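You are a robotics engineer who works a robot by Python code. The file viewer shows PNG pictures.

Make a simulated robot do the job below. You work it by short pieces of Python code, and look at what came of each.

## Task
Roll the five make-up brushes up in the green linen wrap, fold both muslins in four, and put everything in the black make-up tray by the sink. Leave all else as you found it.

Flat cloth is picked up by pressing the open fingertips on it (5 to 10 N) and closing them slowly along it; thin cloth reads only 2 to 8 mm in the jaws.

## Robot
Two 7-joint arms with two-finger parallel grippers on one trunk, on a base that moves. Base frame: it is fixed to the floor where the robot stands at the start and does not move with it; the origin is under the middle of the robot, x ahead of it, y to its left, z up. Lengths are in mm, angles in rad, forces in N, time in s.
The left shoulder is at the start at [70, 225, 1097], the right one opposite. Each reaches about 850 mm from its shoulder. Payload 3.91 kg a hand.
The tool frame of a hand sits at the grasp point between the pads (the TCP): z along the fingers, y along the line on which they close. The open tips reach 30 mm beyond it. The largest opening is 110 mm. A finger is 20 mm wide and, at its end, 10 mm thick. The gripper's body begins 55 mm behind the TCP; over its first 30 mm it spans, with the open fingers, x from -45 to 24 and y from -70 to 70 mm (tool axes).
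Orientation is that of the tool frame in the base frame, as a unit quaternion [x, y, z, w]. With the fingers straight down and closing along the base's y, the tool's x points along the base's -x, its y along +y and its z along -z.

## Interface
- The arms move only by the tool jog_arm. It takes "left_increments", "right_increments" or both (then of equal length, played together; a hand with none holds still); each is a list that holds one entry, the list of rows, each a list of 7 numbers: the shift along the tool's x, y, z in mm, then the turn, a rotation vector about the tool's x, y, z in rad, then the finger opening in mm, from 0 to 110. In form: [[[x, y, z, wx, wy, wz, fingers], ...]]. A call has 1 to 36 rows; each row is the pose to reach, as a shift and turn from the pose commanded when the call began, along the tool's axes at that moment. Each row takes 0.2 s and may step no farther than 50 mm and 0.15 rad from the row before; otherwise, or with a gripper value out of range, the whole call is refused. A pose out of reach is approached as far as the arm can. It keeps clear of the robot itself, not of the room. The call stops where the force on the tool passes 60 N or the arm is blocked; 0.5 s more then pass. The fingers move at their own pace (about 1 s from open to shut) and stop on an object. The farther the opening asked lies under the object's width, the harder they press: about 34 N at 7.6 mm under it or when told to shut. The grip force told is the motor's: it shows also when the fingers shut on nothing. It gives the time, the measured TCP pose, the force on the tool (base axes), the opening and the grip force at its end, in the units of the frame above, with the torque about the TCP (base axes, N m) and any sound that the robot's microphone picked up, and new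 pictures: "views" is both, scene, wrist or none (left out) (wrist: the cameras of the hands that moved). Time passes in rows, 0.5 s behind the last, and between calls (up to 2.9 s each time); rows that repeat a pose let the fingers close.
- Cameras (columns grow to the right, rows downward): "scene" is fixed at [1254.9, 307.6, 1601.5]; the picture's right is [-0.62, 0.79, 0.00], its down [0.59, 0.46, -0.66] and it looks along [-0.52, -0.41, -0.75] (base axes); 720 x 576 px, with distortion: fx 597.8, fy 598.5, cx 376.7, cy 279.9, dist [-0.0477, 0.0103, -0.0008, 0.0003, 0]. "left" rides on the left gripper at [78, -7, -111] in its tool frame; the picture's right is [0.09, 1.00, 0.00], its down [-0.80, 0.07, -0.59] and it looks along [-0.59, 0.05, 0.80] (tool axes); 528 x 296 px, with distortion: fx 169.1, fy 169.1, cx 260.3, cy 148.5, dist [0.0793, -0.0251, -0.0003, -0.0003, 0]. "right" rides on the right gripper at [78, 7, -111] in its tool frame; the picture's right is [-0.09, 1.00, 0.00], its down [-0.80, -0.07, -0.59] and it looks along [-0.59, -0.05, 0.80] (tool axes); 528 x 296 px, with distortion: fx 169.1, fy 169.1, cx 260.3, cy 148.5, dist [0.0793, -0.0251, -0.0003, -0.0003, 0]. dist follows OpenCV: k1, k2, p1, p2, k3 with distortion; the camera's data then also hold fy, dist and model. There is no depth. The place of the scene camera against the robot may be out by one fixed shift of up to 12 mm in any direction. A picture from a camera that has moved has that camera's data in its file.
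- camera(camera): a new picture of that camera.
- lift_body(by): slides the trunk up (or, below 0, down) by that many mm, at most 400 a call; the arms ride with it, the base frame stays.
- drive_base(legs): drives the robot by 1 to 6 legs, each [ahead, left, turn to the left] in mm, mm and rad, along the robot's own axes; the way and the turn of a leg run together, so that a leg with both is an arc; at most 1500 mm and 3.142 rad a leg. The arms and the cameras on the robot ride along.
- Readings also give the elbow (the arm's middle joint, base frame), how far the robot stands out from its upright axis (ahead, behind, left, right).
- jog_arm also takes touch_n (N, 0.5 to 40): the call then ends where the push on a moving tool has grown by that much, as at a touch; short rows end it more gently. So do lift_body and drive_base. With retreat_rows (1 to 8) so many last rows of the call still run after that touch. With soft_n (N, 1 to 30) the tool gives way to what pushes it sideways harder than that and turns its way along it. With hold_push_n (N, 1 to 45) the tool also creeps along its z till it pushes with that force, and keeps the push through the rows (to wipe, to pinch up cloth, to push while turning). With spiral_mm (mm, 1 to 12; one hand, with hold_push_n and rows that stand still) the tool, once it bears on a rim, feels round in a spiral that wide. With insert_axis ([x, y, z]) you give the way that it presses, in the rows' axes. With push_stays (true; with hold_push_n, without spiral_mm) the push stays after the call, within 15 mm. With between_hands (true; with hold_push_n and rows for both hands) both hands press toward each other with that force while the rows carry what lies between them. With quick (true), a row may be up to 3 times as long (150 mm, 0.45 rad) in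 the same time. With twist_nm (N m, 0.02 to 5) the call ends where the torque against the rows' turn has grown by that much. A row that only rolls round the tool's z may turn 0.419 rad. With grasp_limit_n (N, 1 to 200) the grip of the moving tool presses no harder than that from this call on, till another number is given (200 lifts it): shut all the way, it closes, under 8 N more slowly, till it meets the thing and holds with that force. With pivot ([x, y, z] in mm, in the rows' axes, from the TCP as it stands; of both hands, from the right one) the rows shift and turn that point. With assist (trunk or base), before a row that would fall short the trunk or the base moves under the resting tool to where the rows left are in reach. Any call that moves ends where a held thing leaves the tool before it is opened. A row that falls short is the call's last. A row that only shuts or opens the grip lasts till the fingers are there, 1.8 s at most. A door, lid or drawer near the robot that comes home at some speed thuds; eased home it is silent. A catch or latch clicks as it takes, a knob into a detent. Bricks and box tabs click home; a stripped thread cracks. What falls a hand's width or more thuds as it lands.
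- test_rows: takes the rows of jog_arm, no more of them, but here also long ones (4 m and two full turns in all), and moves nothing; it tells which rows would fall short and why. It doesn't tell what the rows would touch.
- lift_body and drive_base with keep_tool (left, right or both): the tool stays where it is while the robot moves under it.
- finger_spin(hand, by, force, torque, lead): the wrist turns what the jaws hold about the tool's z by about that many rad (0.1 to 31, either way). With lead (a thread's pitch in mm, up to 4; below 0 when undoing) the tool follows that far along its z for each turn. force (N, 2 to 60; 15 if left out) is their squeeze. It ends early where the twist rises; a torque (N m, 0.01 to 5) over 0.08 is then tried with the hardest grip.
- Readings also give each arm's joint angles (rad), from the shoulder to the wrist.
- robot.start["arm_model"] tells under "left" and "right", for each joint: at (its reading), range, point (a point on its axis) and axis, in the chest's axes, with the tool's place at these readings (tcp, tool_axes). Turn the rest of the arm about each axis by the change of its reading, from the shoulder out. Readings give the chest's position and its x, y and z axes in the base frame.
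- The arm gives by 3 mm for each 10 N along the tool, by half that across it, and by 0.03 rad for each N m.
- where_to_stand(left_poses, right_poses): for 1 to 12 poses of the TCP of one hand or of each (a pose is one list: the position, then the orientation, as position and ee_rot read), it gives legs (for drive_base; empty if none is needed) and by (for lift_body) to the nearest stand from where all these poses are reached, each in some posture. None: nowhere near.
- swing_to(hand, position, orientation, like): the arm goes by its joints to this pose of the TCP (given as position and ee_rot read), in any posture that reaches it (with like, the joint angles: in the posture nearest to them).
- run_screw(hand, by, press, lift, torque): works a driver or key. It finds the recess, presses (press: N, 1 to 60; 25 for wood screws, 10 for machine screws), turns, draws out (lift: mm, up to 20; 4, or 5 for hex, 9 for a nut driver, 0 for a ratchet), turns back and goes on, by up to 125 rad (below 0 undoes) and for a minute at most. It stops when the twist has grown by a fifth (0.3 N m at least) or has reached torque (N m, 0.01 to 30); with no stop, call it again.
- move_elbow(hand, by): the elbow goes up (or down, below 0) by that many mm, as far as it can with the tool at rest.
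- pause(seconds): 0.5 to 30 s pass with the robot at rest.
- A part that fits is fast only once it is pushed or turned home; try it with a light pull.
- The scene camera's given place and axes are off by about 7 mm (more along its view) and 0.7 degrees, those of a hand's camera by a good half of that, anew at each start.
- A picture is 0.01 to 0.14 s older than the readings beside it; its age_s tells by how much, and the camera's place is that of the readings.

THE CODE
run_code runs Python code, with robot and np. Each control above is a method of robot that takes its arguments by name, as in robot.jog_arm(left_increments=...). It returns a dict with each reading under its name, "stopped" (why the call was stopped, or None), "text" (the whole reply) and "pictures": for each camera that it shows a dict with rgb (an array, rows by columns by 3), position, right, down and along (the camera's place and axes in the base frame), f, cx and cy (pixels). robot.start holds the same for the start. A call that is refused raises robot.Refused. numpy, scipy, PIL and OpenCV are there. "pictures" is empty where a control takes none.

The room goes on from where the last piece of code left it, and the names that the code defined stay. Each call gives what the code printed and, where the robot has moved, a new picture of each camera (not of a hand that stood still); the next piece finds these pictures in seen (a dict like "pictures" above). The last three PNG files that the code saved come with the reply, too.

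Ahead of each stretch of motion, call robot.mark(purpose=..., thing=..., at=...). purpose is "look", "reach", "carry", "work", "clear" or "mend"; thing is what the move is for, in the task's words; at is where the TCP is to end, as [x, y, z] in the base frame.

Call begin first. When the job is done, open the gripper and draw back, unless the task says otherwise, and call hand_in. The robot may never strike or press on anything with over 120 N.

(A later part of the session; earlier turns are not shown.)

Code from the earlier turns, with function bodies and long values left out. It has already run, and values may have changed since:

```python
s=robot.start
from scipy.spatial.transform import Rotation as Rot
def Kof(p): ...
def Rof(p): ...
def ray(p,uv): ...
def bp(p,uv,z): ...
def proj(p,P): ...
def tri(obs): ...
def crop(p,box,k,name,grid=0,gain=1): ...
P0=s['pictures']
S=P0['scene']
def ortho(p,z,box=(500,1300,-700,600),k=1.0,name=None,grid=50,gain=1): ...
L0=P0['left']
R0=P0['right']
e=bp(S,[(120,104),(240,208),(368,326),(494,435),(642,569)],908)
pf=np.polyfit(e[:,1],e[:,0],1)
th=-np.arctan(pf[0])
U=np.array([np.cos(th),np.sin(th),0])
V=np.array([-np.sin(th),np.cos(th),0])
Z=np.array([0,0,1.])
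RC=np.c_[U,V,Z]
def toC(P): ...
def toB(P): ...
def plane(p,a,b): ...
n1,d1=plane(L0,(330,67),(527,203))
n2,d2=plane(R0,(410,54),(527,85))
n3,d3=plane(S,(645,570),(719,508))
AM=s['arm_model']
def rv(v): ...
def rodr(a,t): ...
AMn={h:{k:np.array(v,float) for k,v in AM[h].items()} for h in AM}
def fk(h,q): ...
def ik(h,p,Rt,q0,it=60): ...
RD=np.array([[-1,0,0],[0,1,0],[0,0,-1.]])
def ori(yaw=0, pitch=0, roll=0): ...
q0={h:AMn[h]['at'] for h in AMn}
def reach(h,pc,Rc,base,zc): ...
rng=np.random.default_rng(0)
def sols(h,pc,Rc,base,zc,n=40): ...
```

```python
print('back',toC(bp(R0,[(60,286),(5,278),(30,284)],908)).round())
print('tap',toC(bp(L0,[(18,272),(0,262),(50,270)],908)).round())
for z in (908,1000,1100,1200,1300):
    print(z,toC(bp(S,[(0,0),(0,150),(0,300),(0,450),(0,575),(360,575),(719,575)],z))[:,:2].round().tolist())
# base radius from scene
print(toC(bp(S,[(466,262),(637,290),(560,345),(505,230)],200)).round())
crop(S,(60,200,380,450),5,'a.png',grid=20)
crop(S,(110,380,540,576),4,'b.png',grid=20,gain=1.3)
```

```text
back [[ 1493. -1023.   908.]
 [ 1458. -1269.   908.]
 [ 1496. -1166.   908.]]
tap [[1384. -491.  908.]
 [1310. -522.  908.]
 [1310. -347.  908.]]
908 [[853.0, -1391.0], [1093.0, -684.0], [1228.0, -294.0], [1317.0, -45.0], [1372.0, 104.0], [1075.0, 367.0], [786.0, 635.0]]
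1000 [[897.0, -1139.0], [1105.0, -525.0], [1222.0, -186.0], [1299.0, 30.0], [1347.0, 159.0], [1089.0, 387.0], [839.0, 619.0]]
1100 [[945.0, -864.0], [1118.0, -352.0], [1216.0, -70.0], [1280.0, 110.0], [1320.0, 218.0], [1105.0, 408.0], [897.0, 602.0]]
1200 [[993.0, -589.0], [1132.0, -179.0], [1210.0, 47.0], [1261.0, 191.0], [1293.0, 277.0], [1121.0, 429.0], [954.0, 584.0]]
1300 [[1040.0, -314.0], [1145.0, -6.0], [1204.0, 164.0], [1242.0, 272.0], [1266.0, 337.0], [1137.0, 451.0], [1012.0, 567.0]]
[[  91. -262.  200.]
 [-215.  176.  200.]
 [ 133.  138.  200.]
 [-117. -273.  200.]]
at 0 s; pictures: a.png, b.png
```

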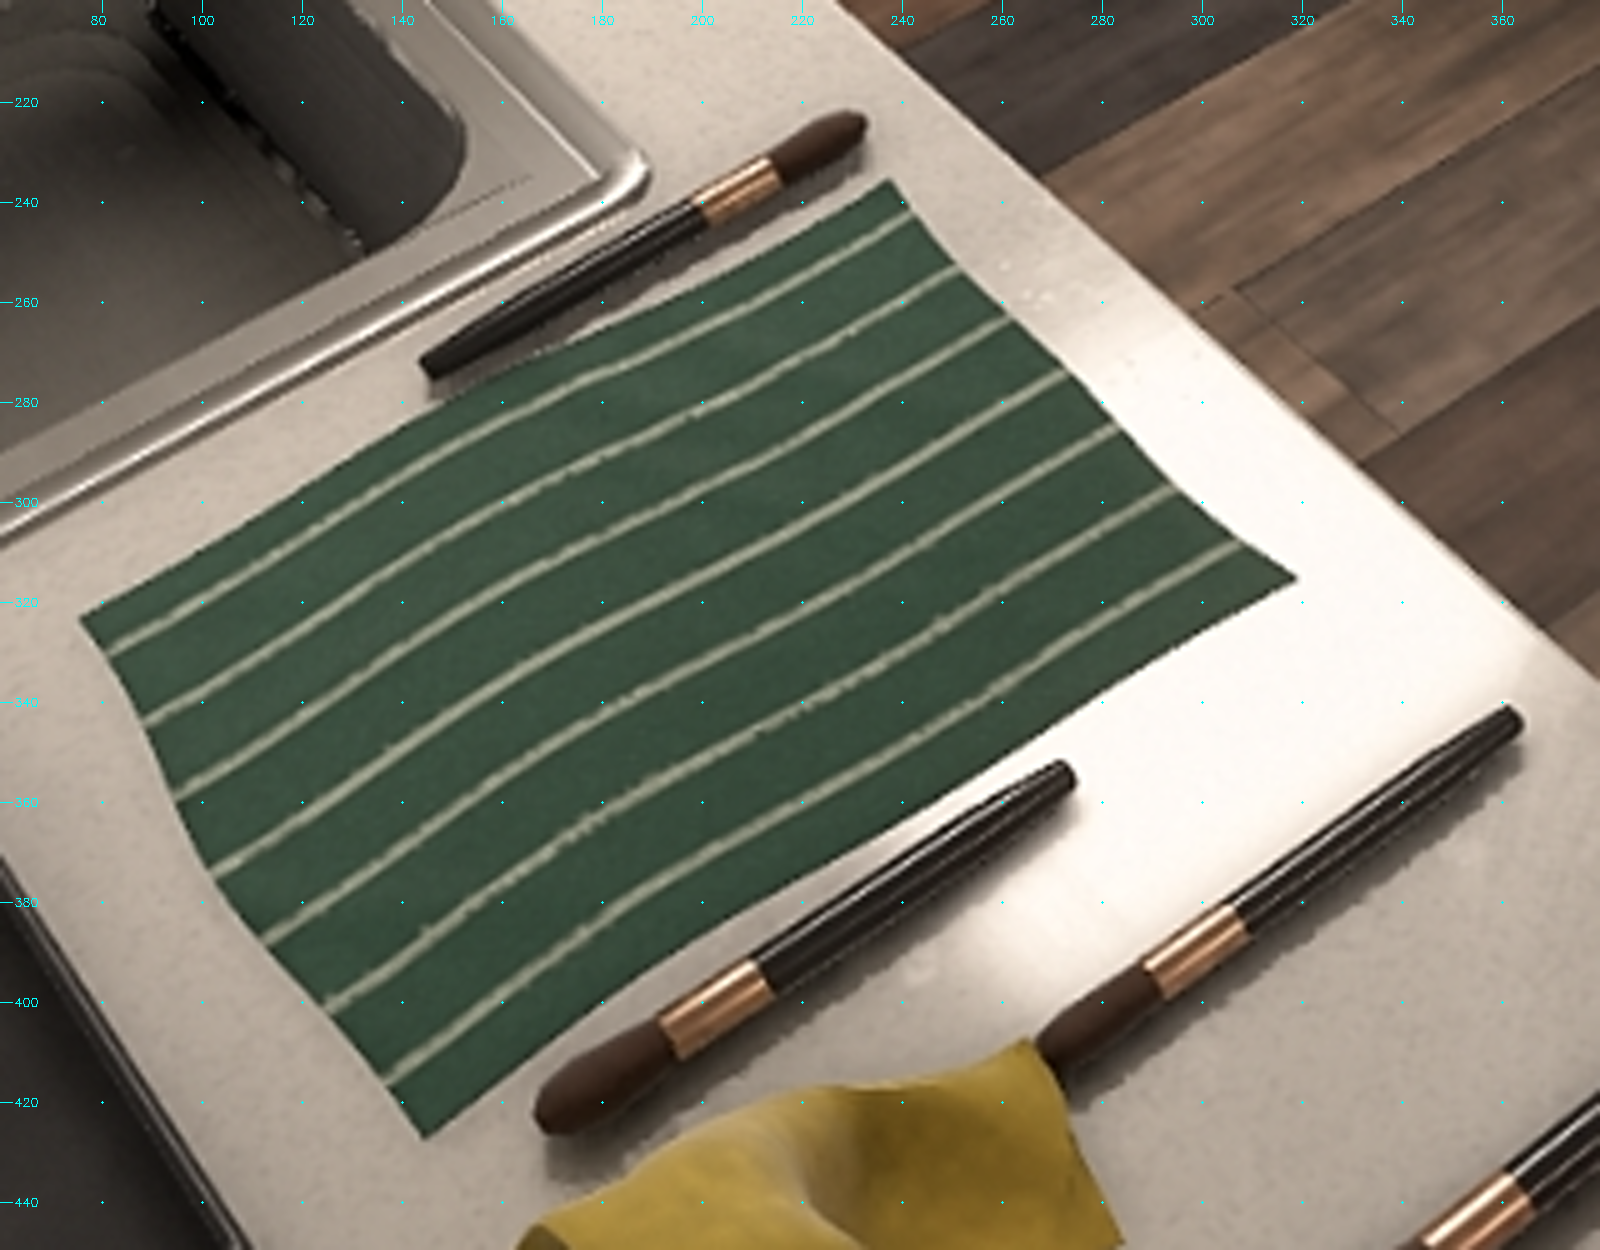

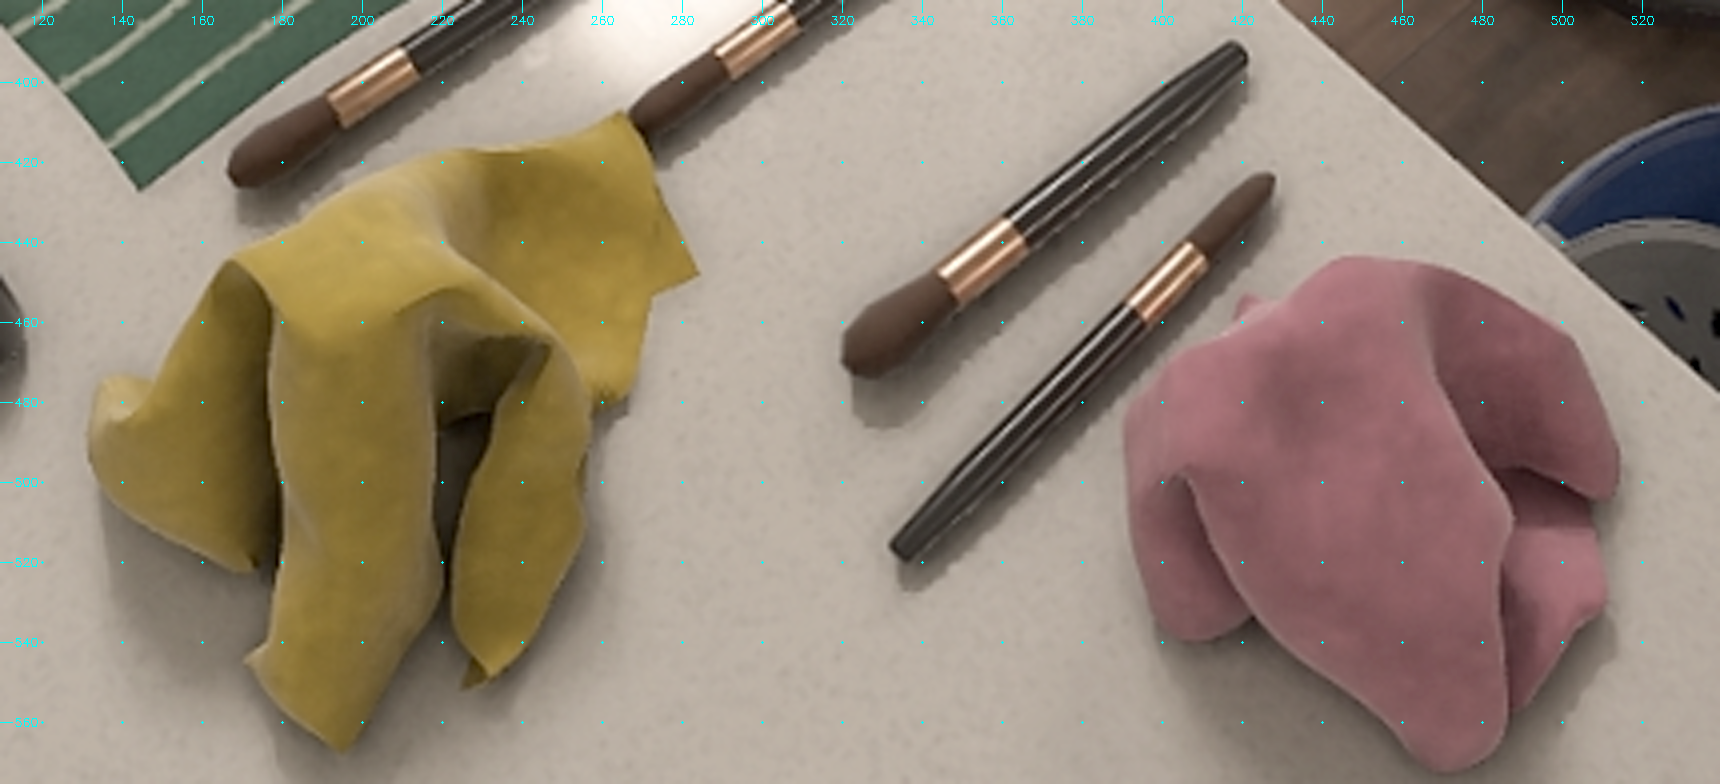

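```python
last=dict(s)
def upd(r):
    global last
    last={**last,**{k:v for k,v in r.items()}}
    return r
def pose(h):
    return toC(last[h+'_position']), RC.T@Rot.from_quat(last[h+'_ee_rot']).as_matrix()
def rep(r,hs=('left','right')):
    print('t',r.get('time'),'stopped',r.get('stopped'))
    for h in hs:
        if h+'_position' in r:
            p,R=pose(h)
            print(' ',h,p.round(1),'z',R[:,2].round(2),'x',R[:,0].round(2),'F',toC(r[h+'_contact_force']).round(1),'w',r[h+'_grip_width'],'gf',r[h+'_finger_force'],'q',np.array(r[h+'_joint angles']).round(2))
robot.mark(purpose='reach',thing='make-up brushes',at=toB([1050,40,1223]).round().tolist())
r=upd(robot.lift_body(by=160)); rep(r)
x,y,hd=r['robot x, y, heading']
dth=th-hd
a=np.array([100,-60.]); c,s_=np.cos(hd+dth/2),np.sin(hd+dth/2)
p1=np.array([x,y])+np.array([[c,-s_],[s_,c]])@a
d=np.array([565,-112.])-toC([p1[0],p1[1],0])[:2]
print(d)
r=upd(robot.drive_base(legs=[[100,-60,float(dth)],[float(d[0]),float(d[1]),0]])); rep(r)
print(r['text'])
x,y,hd=r['robot x, y, heading'];print(toC([x,y,0]),hd-th)
```

```text
t 2.5 stopped None
  left [ 457.4  230.7 1222.5] z [-0.  0. -1.] x [-0.99 -0.17  0.  ] F [-0.5  0.2 -0.2] w 110.0 gf 0.0 q [ 2.59  0.37 -2.29  1.63 -1.3   0.9   2.6 ]
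  right [ 483.6 -169.9 1246.7] z [-0.  0. -1.] x [-0.99 -0.17  0.  ] F [ 1.3 -0.4 -0.3] w 110.0 gf 0.0 q [-0.36  2.55  0.71  1.76 -1.45  0.89  2.36]
[462.43 -58.69]
t 7.3 stopped None
  left [1061.1   37.3 1224.1] z [-0.  0. -1.] x [-1.  0.  0.] F [-0.2  2.   1. ] w 110.0 gf 0.1 q [ 2.59  0.37 -2.29  1.63 -1.3   0.9   2.6 ]
  right [1018.6 -362.2 1248.3] z [-0.  0. -1.] x [-1.  0.  0.] F [ 0.2  0.1 -0.2] w 110.0 gf 0.0 q [-0.36  2.55  0.71  1.76 -1.45  0.89  2.36]
time: 7.3
left_position: [1052.1, -142.6, 1224.1]
left_ee_rot: [0.085, 0.996, 0.001, 0.0]
left_contact_force: [0.1, 2.0, 1.0]
left_torque: [-0.33, -0.11, 0.07]
left_grip_width: 110.0
left_finger_force: 0.1
left_joint angles: [2.59, 0.37, -2.293, 1.632, -1.304, 0.902, 2.601]
left_elbow: [827.0, 67.0, 1493.0]
right_position: [942.7, -529.1, 1248.3]
right_ee_rot: [0.085, 0.996, 0.001, 0.0]
right_contact_force: [0.2, 0.1, -0.2]
right_torque: [0.09, 0.16, -0.11]
right_grip_width: 110.0
right_finger_force: 0.0
right_joint angles: [-0.356, 2.552, 0.712, 1.765, -1.45, 0.894, 2.36]
right_elbow: [652.0, -613.0, 1492.0]
trunk travel left (down, up): [-752.0, 188.0]
robot x, y, heading: [544.9, -205.4, -0.169]
stands out: [540.0, 260.0, 400.0, 460.0]
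chest position: [549.3, -208.9, 1256.5]
chest axes: [[0.9854, -0.1704, -0.0027], [0.1704, 0.9854, 0.0002], [0.0026, -0.0006, 1.0]]
[ 571.78 -110.35    0.  ] 0.0008210404837328822
at 7 s; pictures: scene, right, left
```

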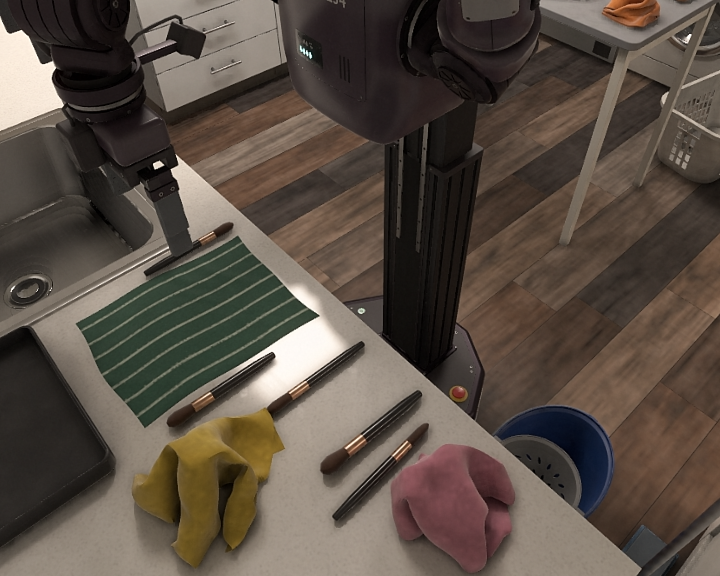

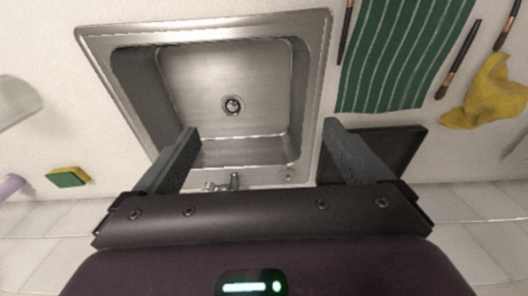

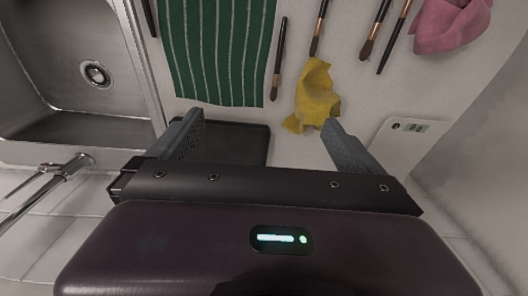

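```python
def C(p):
    q=dict(p)
    for k in ('position','right','down','along'): q[k]=toC(p[k])
    return q
hist=[]
def keep():
    d={k:C(v) for k,v in seen.items()}; hist.append(d); return d
P1=keep()
a=ortho(P1['left'],908,box=(820,1520,-450,650),k=1.3,name='a.png',gain=1.5)
a=ortho(P1['right'],908,box=(820,1520,-650,450),k=1.3,name='b.png',gain=1.1)
a=ortho(P1['scene'],908,box=(820,1520,-450,650),k=1.3,name='c.png',gain=1.1)
```

```text
at 7 s; pictures: a.png, b.png, c.png
```

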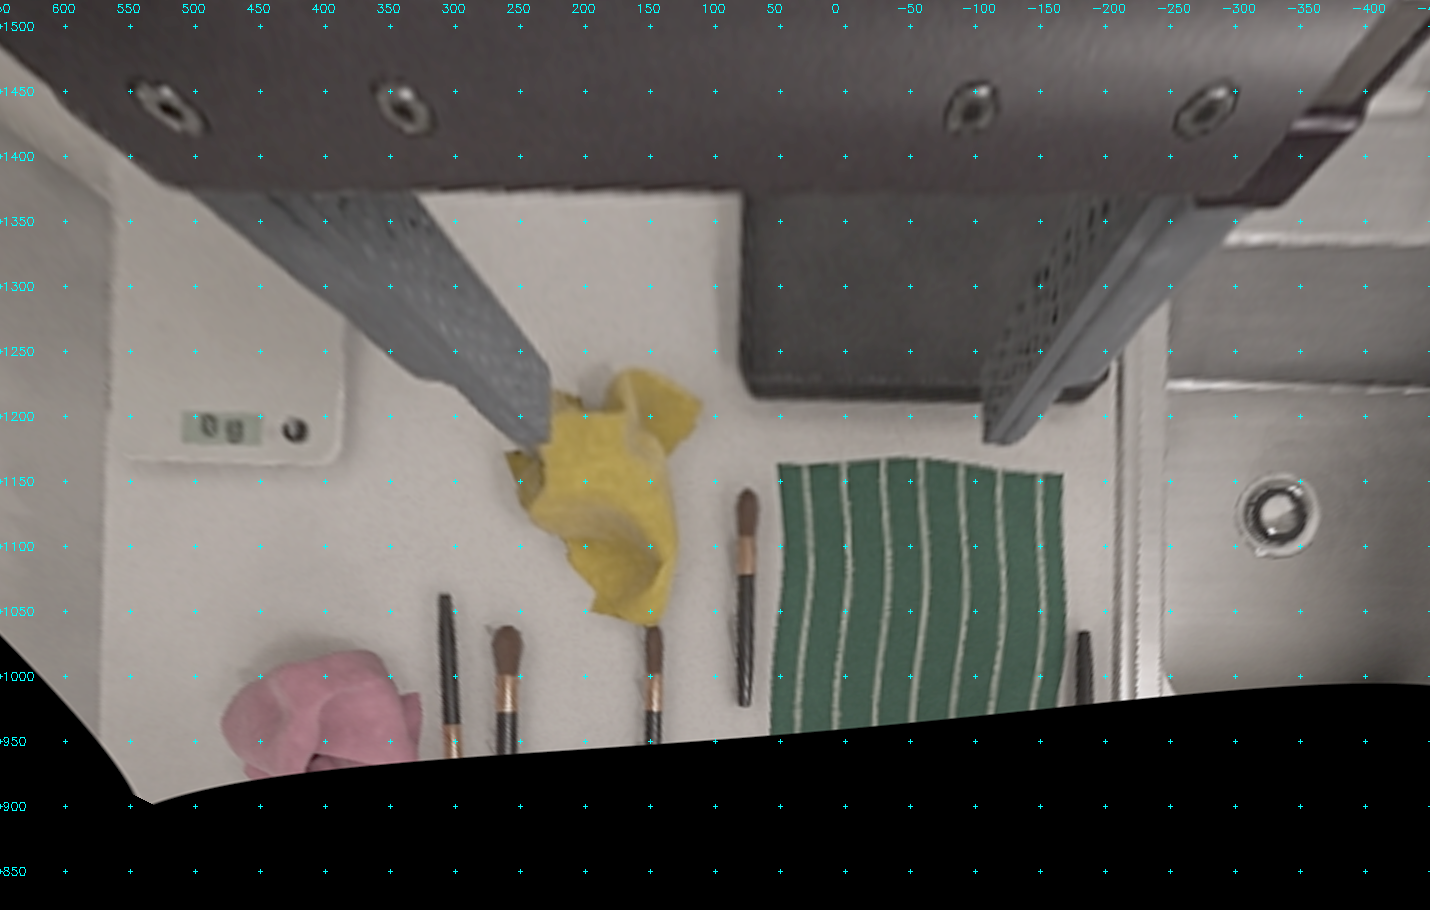

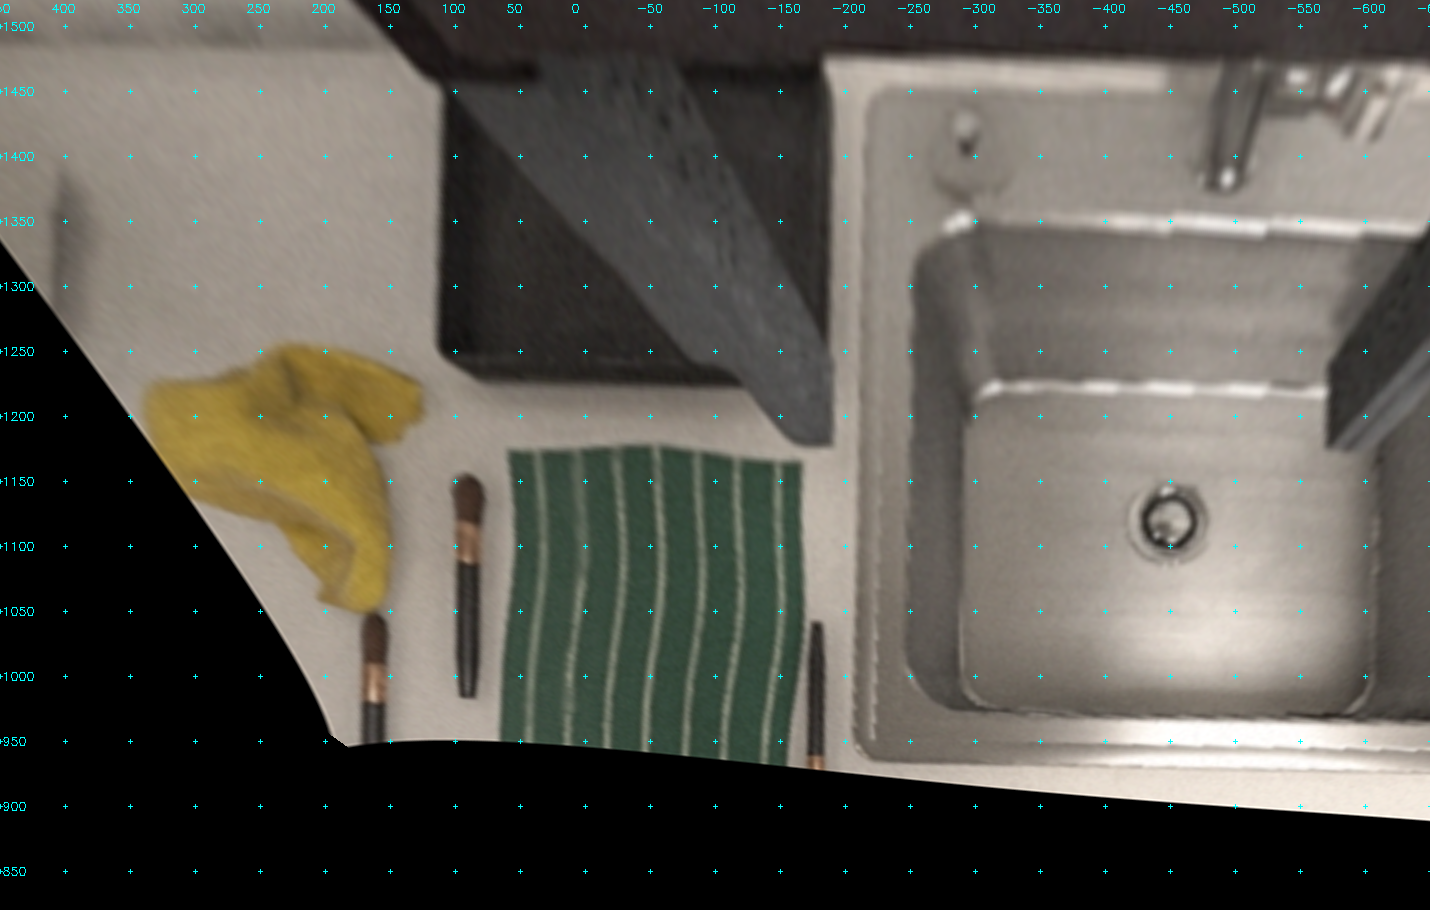

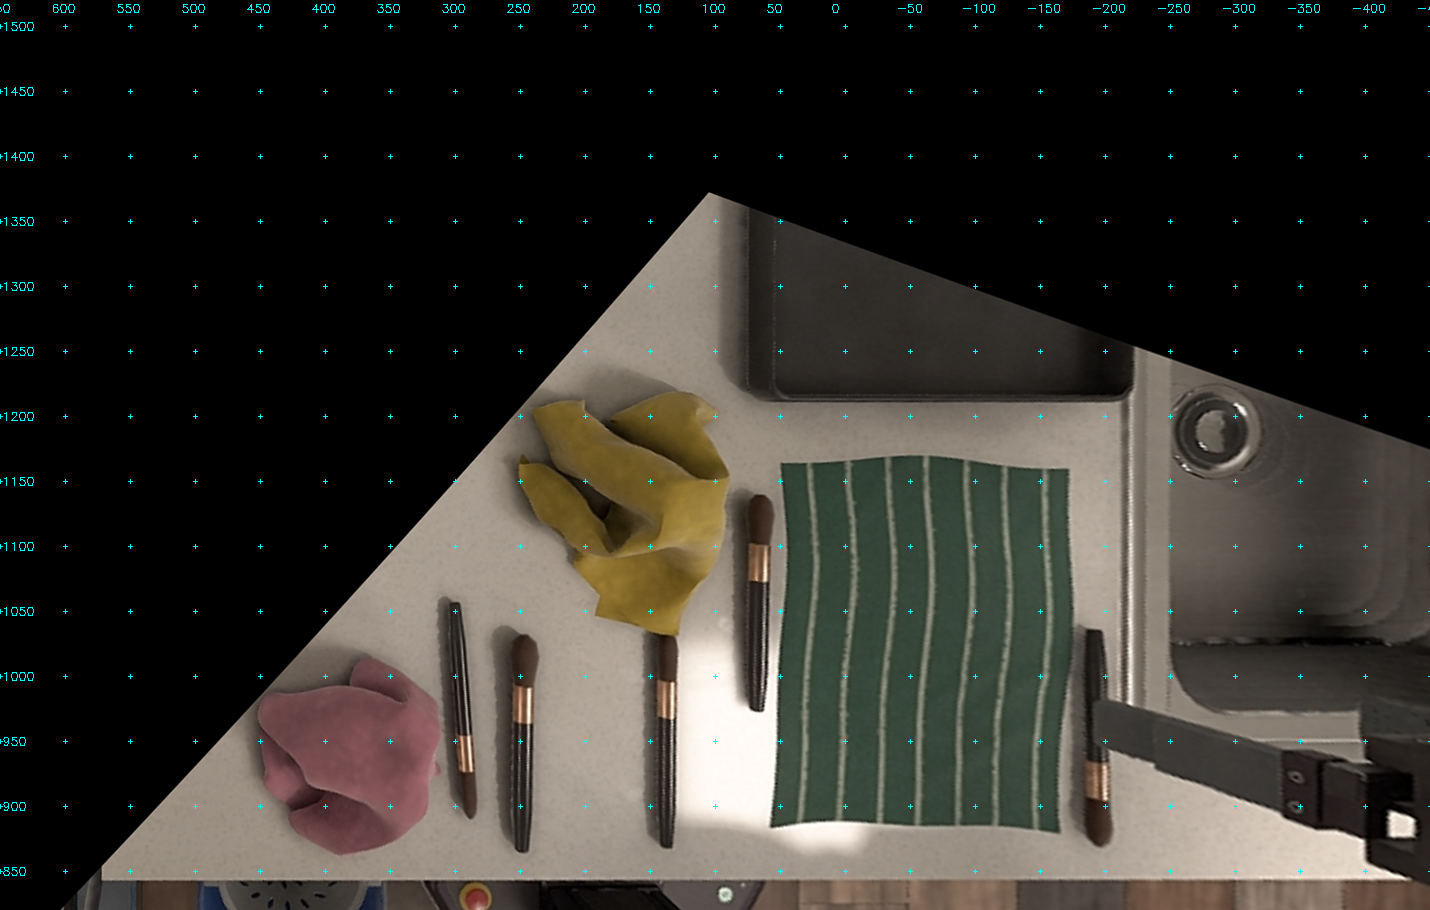

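```python
cmd={h:pose(h) for h in ('left','right')}
gw={'left':110.,'right':110.}
def sync(h): cmd[h]=pose(h)
def slerp(A,B,t): return A@rv(Rot.from_matrix(A.T@B).as_rotvec()*t)
def ang(A,B): return np.linalg.norm(Rot.from_matrix(A.T@B).as_rotvec())
def mkrows(h,ps):
    p0,R0_=cmd[h]
    return [[float(x) for x in np.r_[R0_.T@(np.array(p)-p0),Rot.from_matrix(R0_.T@R).as_rotvec(),w]] for p,R,w in ps]
def cur(h): return (cmd[h][0].copy(),cmd[h][1].copy(),gw[h])
def sm(t,a=.25):
    # trapezoid speed profile
    t=np.clip(t,0,1);v=1/(1-a)
    return v*t*t/(2*a) if t<a else (1-v*(1-t)**2/(2*a) if t>1-a else v*(t-a/2))
def fit(f,step=45,rstep=.14,n=None,nmin=1):
    N=n or nmin
    while True:
        ps=[f(i/N) for i in range(N+1)]
        if n or all(np.linalg.norm(ps[i+1][0]-ps[i][0])<=step and ang(ps[i][1],ps[i+1][1])<=rstep for i in range(N)): return ps[1:]
        N+=1
def line(a,b,step=45,rstep=.14,n=None,ease=.2,nmin=1):
    pa,pb=np.array(a[0],float),np.array(b[0],float)
    def f(t):
        s_=sm(t,ease) if ease else t
        return (pa+(pb-pa)*s_,slerp(a[1],b[1],s_),a[2]+(b[2]-a[2])*s_)
    return fit(f,step,rstep,n,nmin)
def bez(a,b,c1=(0,0,80),c2=(0,0,80),step=45,rstep=.14,n=None,r0=.1,r1=.9,w0=.1,w1=.7,ease=.2):
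    pa,pb=np.array(a[0],float),np.array(b[0],float);A=pa+c1;B=pb+c2
    T=np.linspace(0,1,200)[:,None];Q=(1-T)**3*pa+3*(1-T)**2*T*A+3*(1-T)*T*T*B+T**3*pb
    Ls=np.r_[0,np.cumsum(np.linalg.norm(np.diff(Q,axis=0),axis=1))];Ls/=Ls[-1]
    def f(t):
        s_=sm(t,ease);p=np.array([np.interp(s_,Ls,Q[:,i]) for i in range(3)])
        return (p,slerp(a[1],b[1],sm((t-r0)/(r1-r0),.12)),a[2]+(b[2]-a[2])*np.clip((t-w0)/(w1-w0),0,1))
    return fit(f,step,rstep,n)
def pad(l,r):
    n=max(len(l),len(r)); return l+[l[-1]]*(n-len(l)), r+[r[-1]]*(n-len(r))
def test(left=None,right=None):
    kw={}
    if left and right: left,right=pad(left,right)
    if left: kw['left_increments']=[mkrows('left',left)]
    if right: kw['right_increments']=[mkrows('right',right)]
    r=robot.test_rows(**kw); print(r['text']); return r
def go(left=None,right=None,quiet=False,**kw):
    if left and right: left,right=pad(left,right)
    n=len(left or right);i=0
    while i<n:
        k=dict(kw);seg={}
        for h,ps in (('left',left),('right',right)):
            if ps: seg[h]=ps[i:i+36];k[h+'_increments']=[mkrows(h,seg[h])]
        r=upd(robot.jog_arm(**k));i+=36
        for h in seg:
            p,R,w=seg[h][-1];cmd[h]=(np.array(p,float),R);gw[h]=w
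            pm,Rm=pose(h)
            if r['stopped'] or 'hold_push_n' in kw or np.linalg.norm(pm-p)>6 or ang(R,Rm)>.05:
                if not r['stopped'] and 'hold_push_n' not in kw: print('OFF',h,(pm-p).round(1),ang(R,Rm)); print(r['text'][:300])
                sync(h)
        if r['stopped']: break
    if not quiet: rep(r,list(seg))
    for k_ in r:
        if 'sound' in k_ or 'heard' in k_: print(k_,r[k_])
    return r
def mark(purpose,thing,at): robot.mark(purpose=purpose,thing=thing,at=[float(x) for x in toB(at).round()])
def chest(): return toC(last['chest position']),RC.T@np.array(last['chest axes']).T
def ikC(h,p,R,q=None):
    c,A=chest(); return ik(h,A.T@(np.array(p,float)-c),A.T@R,last[h+'_joint angles'] if q is None else q)
def solsC(h,p,R,n=30,show=3):
    c,A=chest();m=AMn[h];out=[]
    for i in range(n):
        q,ok=ik(h,A.T@(np.array(p,float)-c),A.T@R,rng.uniform(m['range'][:,0],m['range'][:,1]))
        if ok: out.append((np.minimum(q-m['range'][:,0],m['range'][:,1]-q).min(),q,c+A@fk(h,q)[2][3]))
    out.sort(key=lambda a:-a[0])
    for mg,q,el in out[:show]: print('   %.2f'%mg,q,el.round())
    return out
import warnings;warnings.filterwarnings('ignore')
Sc=P1['scene']
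BR={'A':((145,273),(232.5,224.5)),'B':((274,355.5),(167,423.5)),'C':((363.5,343),(267,411)),'D':((420,392.5),(321.5,471)),'E':((333.5,518),(427.5,423.5))}
for k,v in BR.items():
    e=bp(Sc,v,916);print(k,e.round(1).tolist(),e.mean(0).round(1),np.degrees(np.arctan2(*(e[1]-e[0])[1::-1])).round(1))
    h='right' if k=='A' else 'left'
    for yaw in (0,180):
        print('  ',yaw,ikC(h,e.mean(0)+[0,0,25],ori(yaw),[1.8,.3,-2.2,1.8,-.9,.2,2.7 if yaw==0 else 0]))
for h,yaw in (('left',-90),('left',90),('right',90)):
    print(h,yaw,ikC(h,(1005,-57,950),ori(yaw),[1.8,.3,-2.2,1.8,-.9,.2,1.4 if (h=='left')==(yaw<0) else -1.7]))
```

```text
A [[1036.0, -184.6, 916.0], [874.2, -184.8, 916.0]] [ 955.1 -184.7  916. ] -179.9
   0 (array([ 1.51,  0.52, -1.69,  1.95, -1.44, -0.09,  2.97]), False)
   180 (array([ 1.96,  0.35, -2.18,  2.03, -1.  ,  0.13,  0.03]), True)
B [[976.8, 75.7, 916.0], [1139.5, 68.9, 916.0]] [1058.2   72.3  916. ] -2.4
   0 (array([ 1.97,  0.57, -2.3 ,  1.75, -1.01,  0.24,  2.7 ]), True)
   180 (array([ 2.01,  0.53, -2.38,  1.76, -0.95,  0.27, -0.41]), True)
C [[871.5, 142.8, 916.0], [1034.1, 139.5, 916.0]] [952.8 141.2 916. ] -1.2
   0 (array([ 2.12,  0.95, -2.44,  2.16, -1.07,  0.05,  2.66]), True)
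   180 (array([ 2.18,  0.9 , -2.52,  2.16, -1.01,  0.07, -0.47]), True)
D [[869.1, 252.2, 916.0], [1032.7, 249.4, 916.0]] [950.9 250.8 916. ] -1.0
   0 (array([ 2.25,  1.3 , -2.53,  2.04, -1.23,  0.02,  2.24]), True)
   180 (array([ 2.25,  1.3 , -2.53,  2.04, -1.23,  0.02, -0.91]), True)
E [[1057.9, 302.3, 916.0], [893.9, 290.5, 916.0]] [975.9 296.4 916. ] -175.9
   0 (array([ 2.23,  1.3 , -2.53,  1.87, -1.23,  0.07,  2.08]), True)
   180 (array([ 2.24,  1.3 , -2.53,  1.87, -1.23,  0.07, -1.07]), True)
left -90 (array([ 1.94,  0.29, -2.15,  1.83, -1.03,  0.22,  1.5 ]), True)
left 90 (array([ 1.94,  0.29, -2.16,  1.84, -1.02,  0.23, -1.64]), True)
right 90 (array([ 1.87, -0.03, -2.06,  1.57, -1.08,  0.3 ,  1.6 ]), True)
at 7 s; pictures: none, as the robot has not moved
```

```python
def swing(h,p,R,like=None):
    kw=dict(hand=h,position=[float(x) for x in toB(p)],orientation=[float(x) for x in Rot.from_matrix(RC@R).as_quat()])
    if like is not None: kw['like']=[float(x) for x in like]
    r=upd(robot.swing_to(**kw)); sync(h); rep(r,[h]); return r
pA=np.array([955,-188,1080.])
q,ok=ikC('right',pA,ori(180),[1.96,.35,-2.18,2.03,-1,.13,0]);print(q,ok)
mark('reach','make-up brush',pA)
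try:
    r=swing('right',pA,ori(180),q)
except robot.Refused as e: print('refused',e)
```

```text
[ 2.25  0.46 -2.    2.1  -1.17  0.47  0.03] True
t 13.4 stopped None
  right [ 955.  -187.6 1079.8] z [-0.  0. -1.] x [ 1.  0. -0.] F [ 1.4 -0.4  0.8] w 110.0 gf 0.0 q [ 2.24  0.47 -1.97  2.12 -1.19  0.47  0.04]
at 13 s; pictures: scene, right
```

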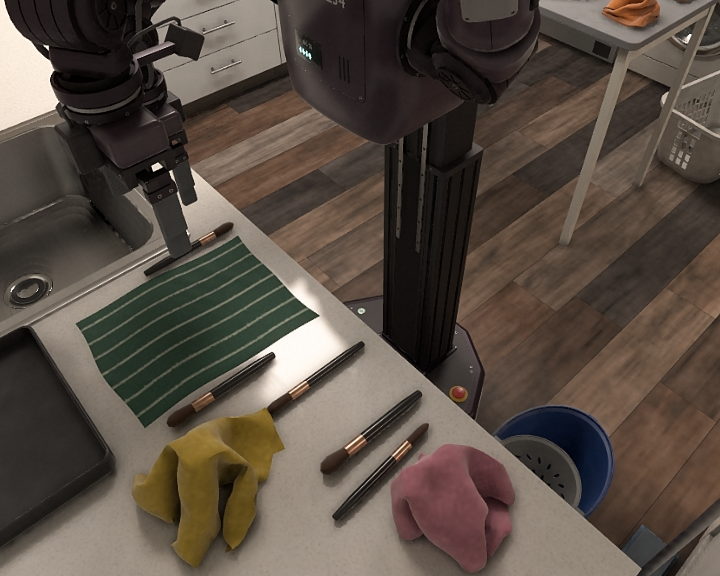

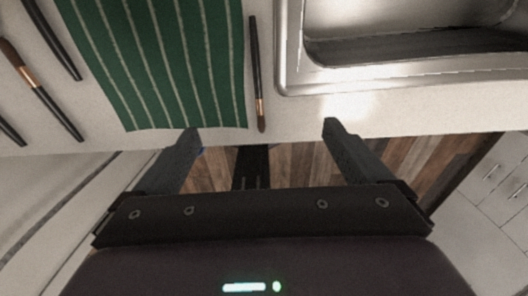

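```python
P2=keep()
l=line(cur('left'),((1058,73,990),ori(-2),40))
r_=line(cur('right'),((955,-185,990),ori(180),30),n=len(l))
mark('reach','make-up brushes',(1058,73,990))
r=go(l,r_)
```

```text
t 15.9 stopped None
  left [1058.3   72.7  990.1] z [-0. -0. -1.] x [-1.    0.04  0.  ] F [0.9 0.6 0.6] w 40.0 gf 0.0 q [ 2.03  0.63 -2.19  1.8  -1.16  0.28  2.65]
  right [ 955.4 -185.1  990.3] z [-0. -0. -1.] x [ 1. -0. -0.] F [-1.  -0.2  0.7] w 30.0 gf 0.0 q [ 2.05  0.4  -2.08  2.09 -1.09  0.24  0.06]
at 16 s; pictures: scene, right, left
```

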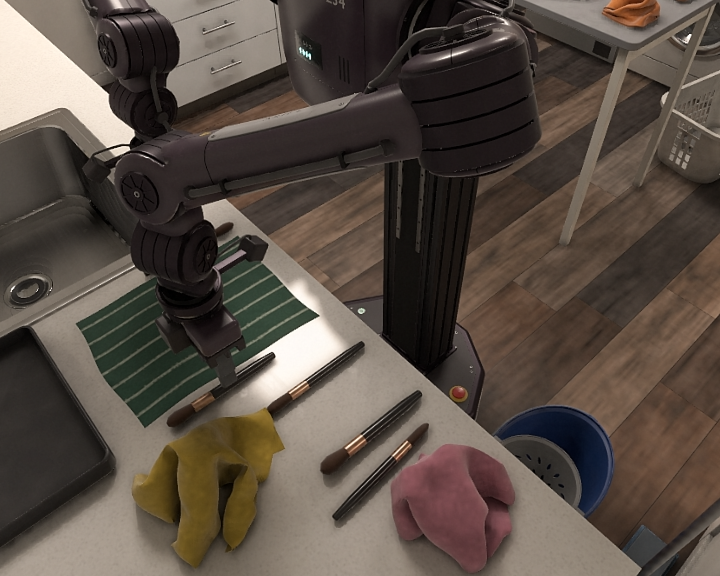

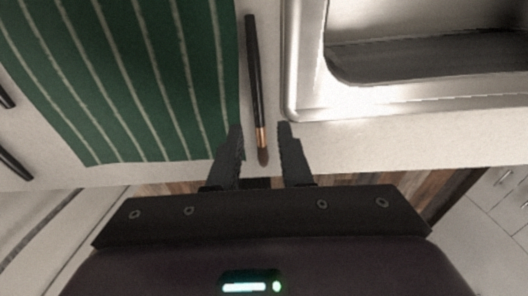

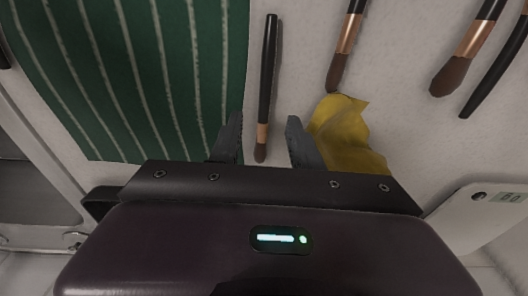

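```python
P3=keep()
crop(P3['left'],(60,0,500,180),4,'a.png',grid=20,gain=1.6)
crop(P3['right'],(0,0,360,200),4,'b.png',grid=20,gain=1.4)
crop(P2['right'],(0,0,360,180),4,'c.png',grid=20,gain=1.4)
```

```text
at 16 s; pictures: a.png, b.png, c.png
```

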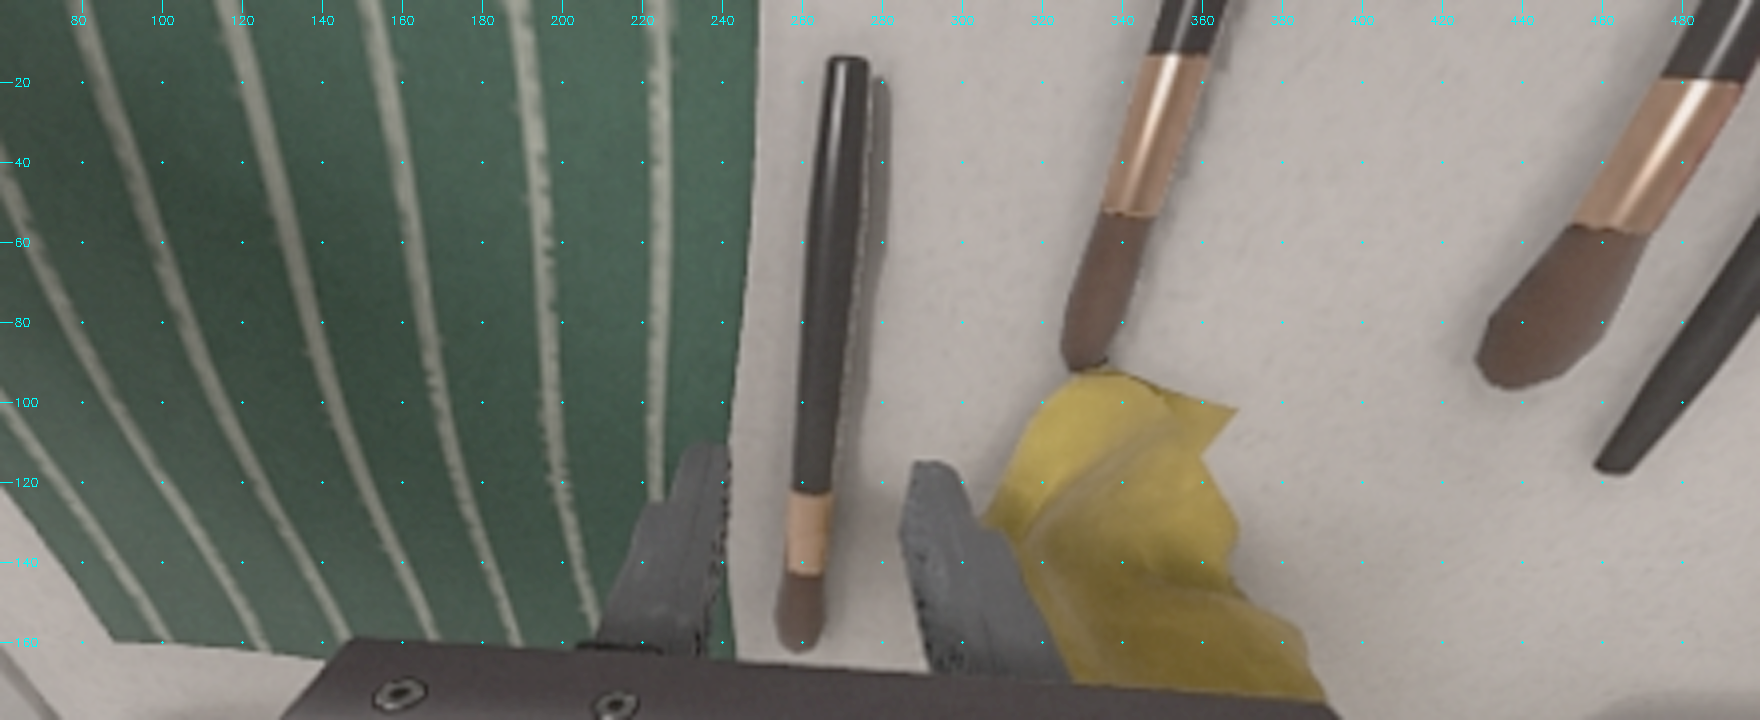

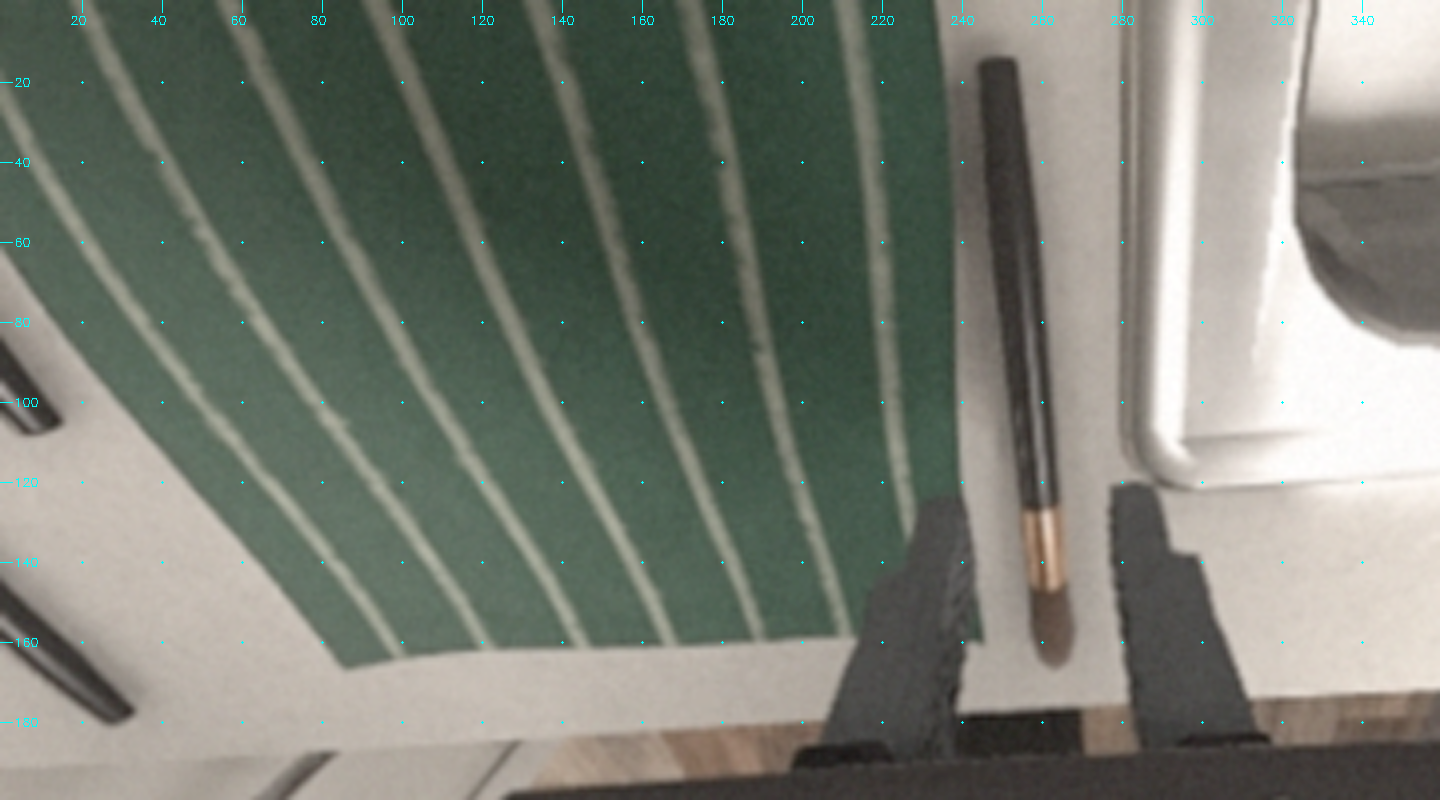

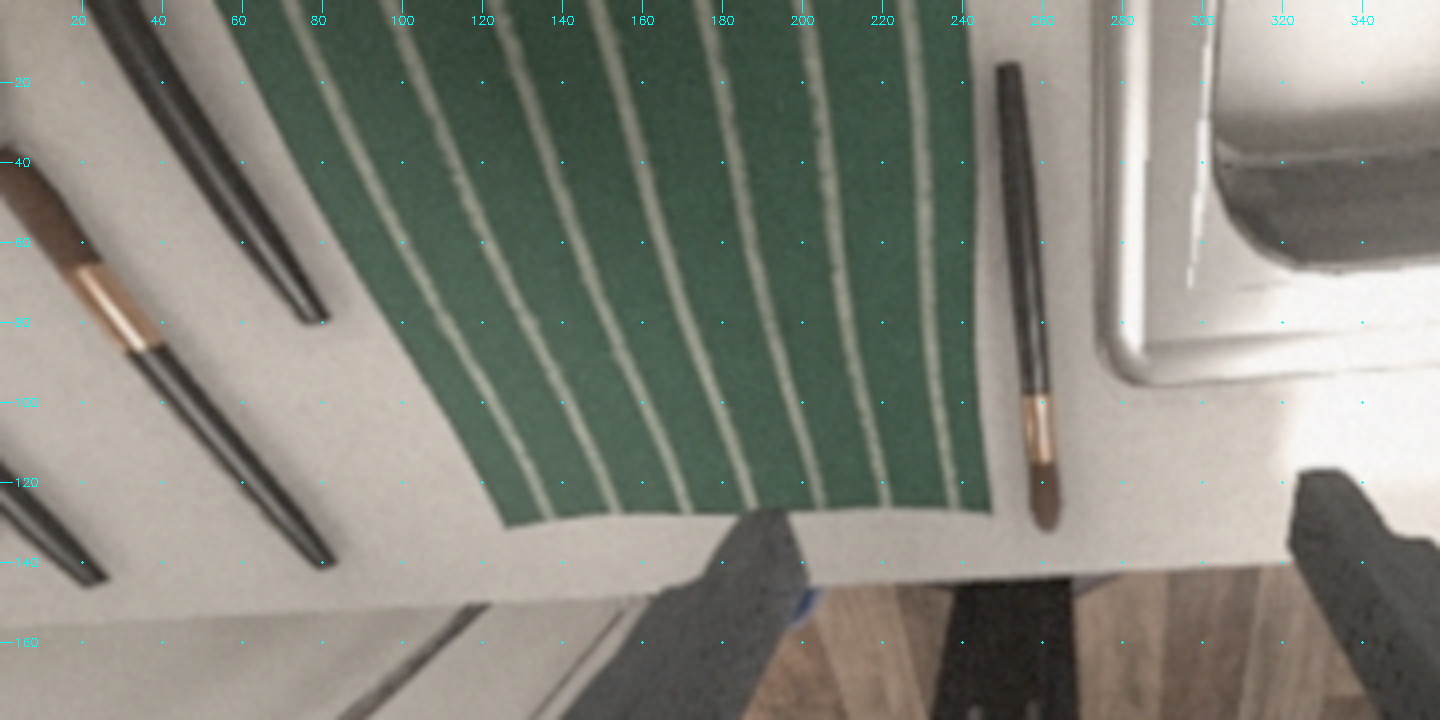

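```python
crop(P1['left'],(120,0,528,180),4,'a.png',grid=20,gain=1.6)
crop(P1['right'],(168,0,528,200),4,'b.png',grid=20,gain=1.2)
```

```text
at 16 s; pictures: a.png, b.png
```

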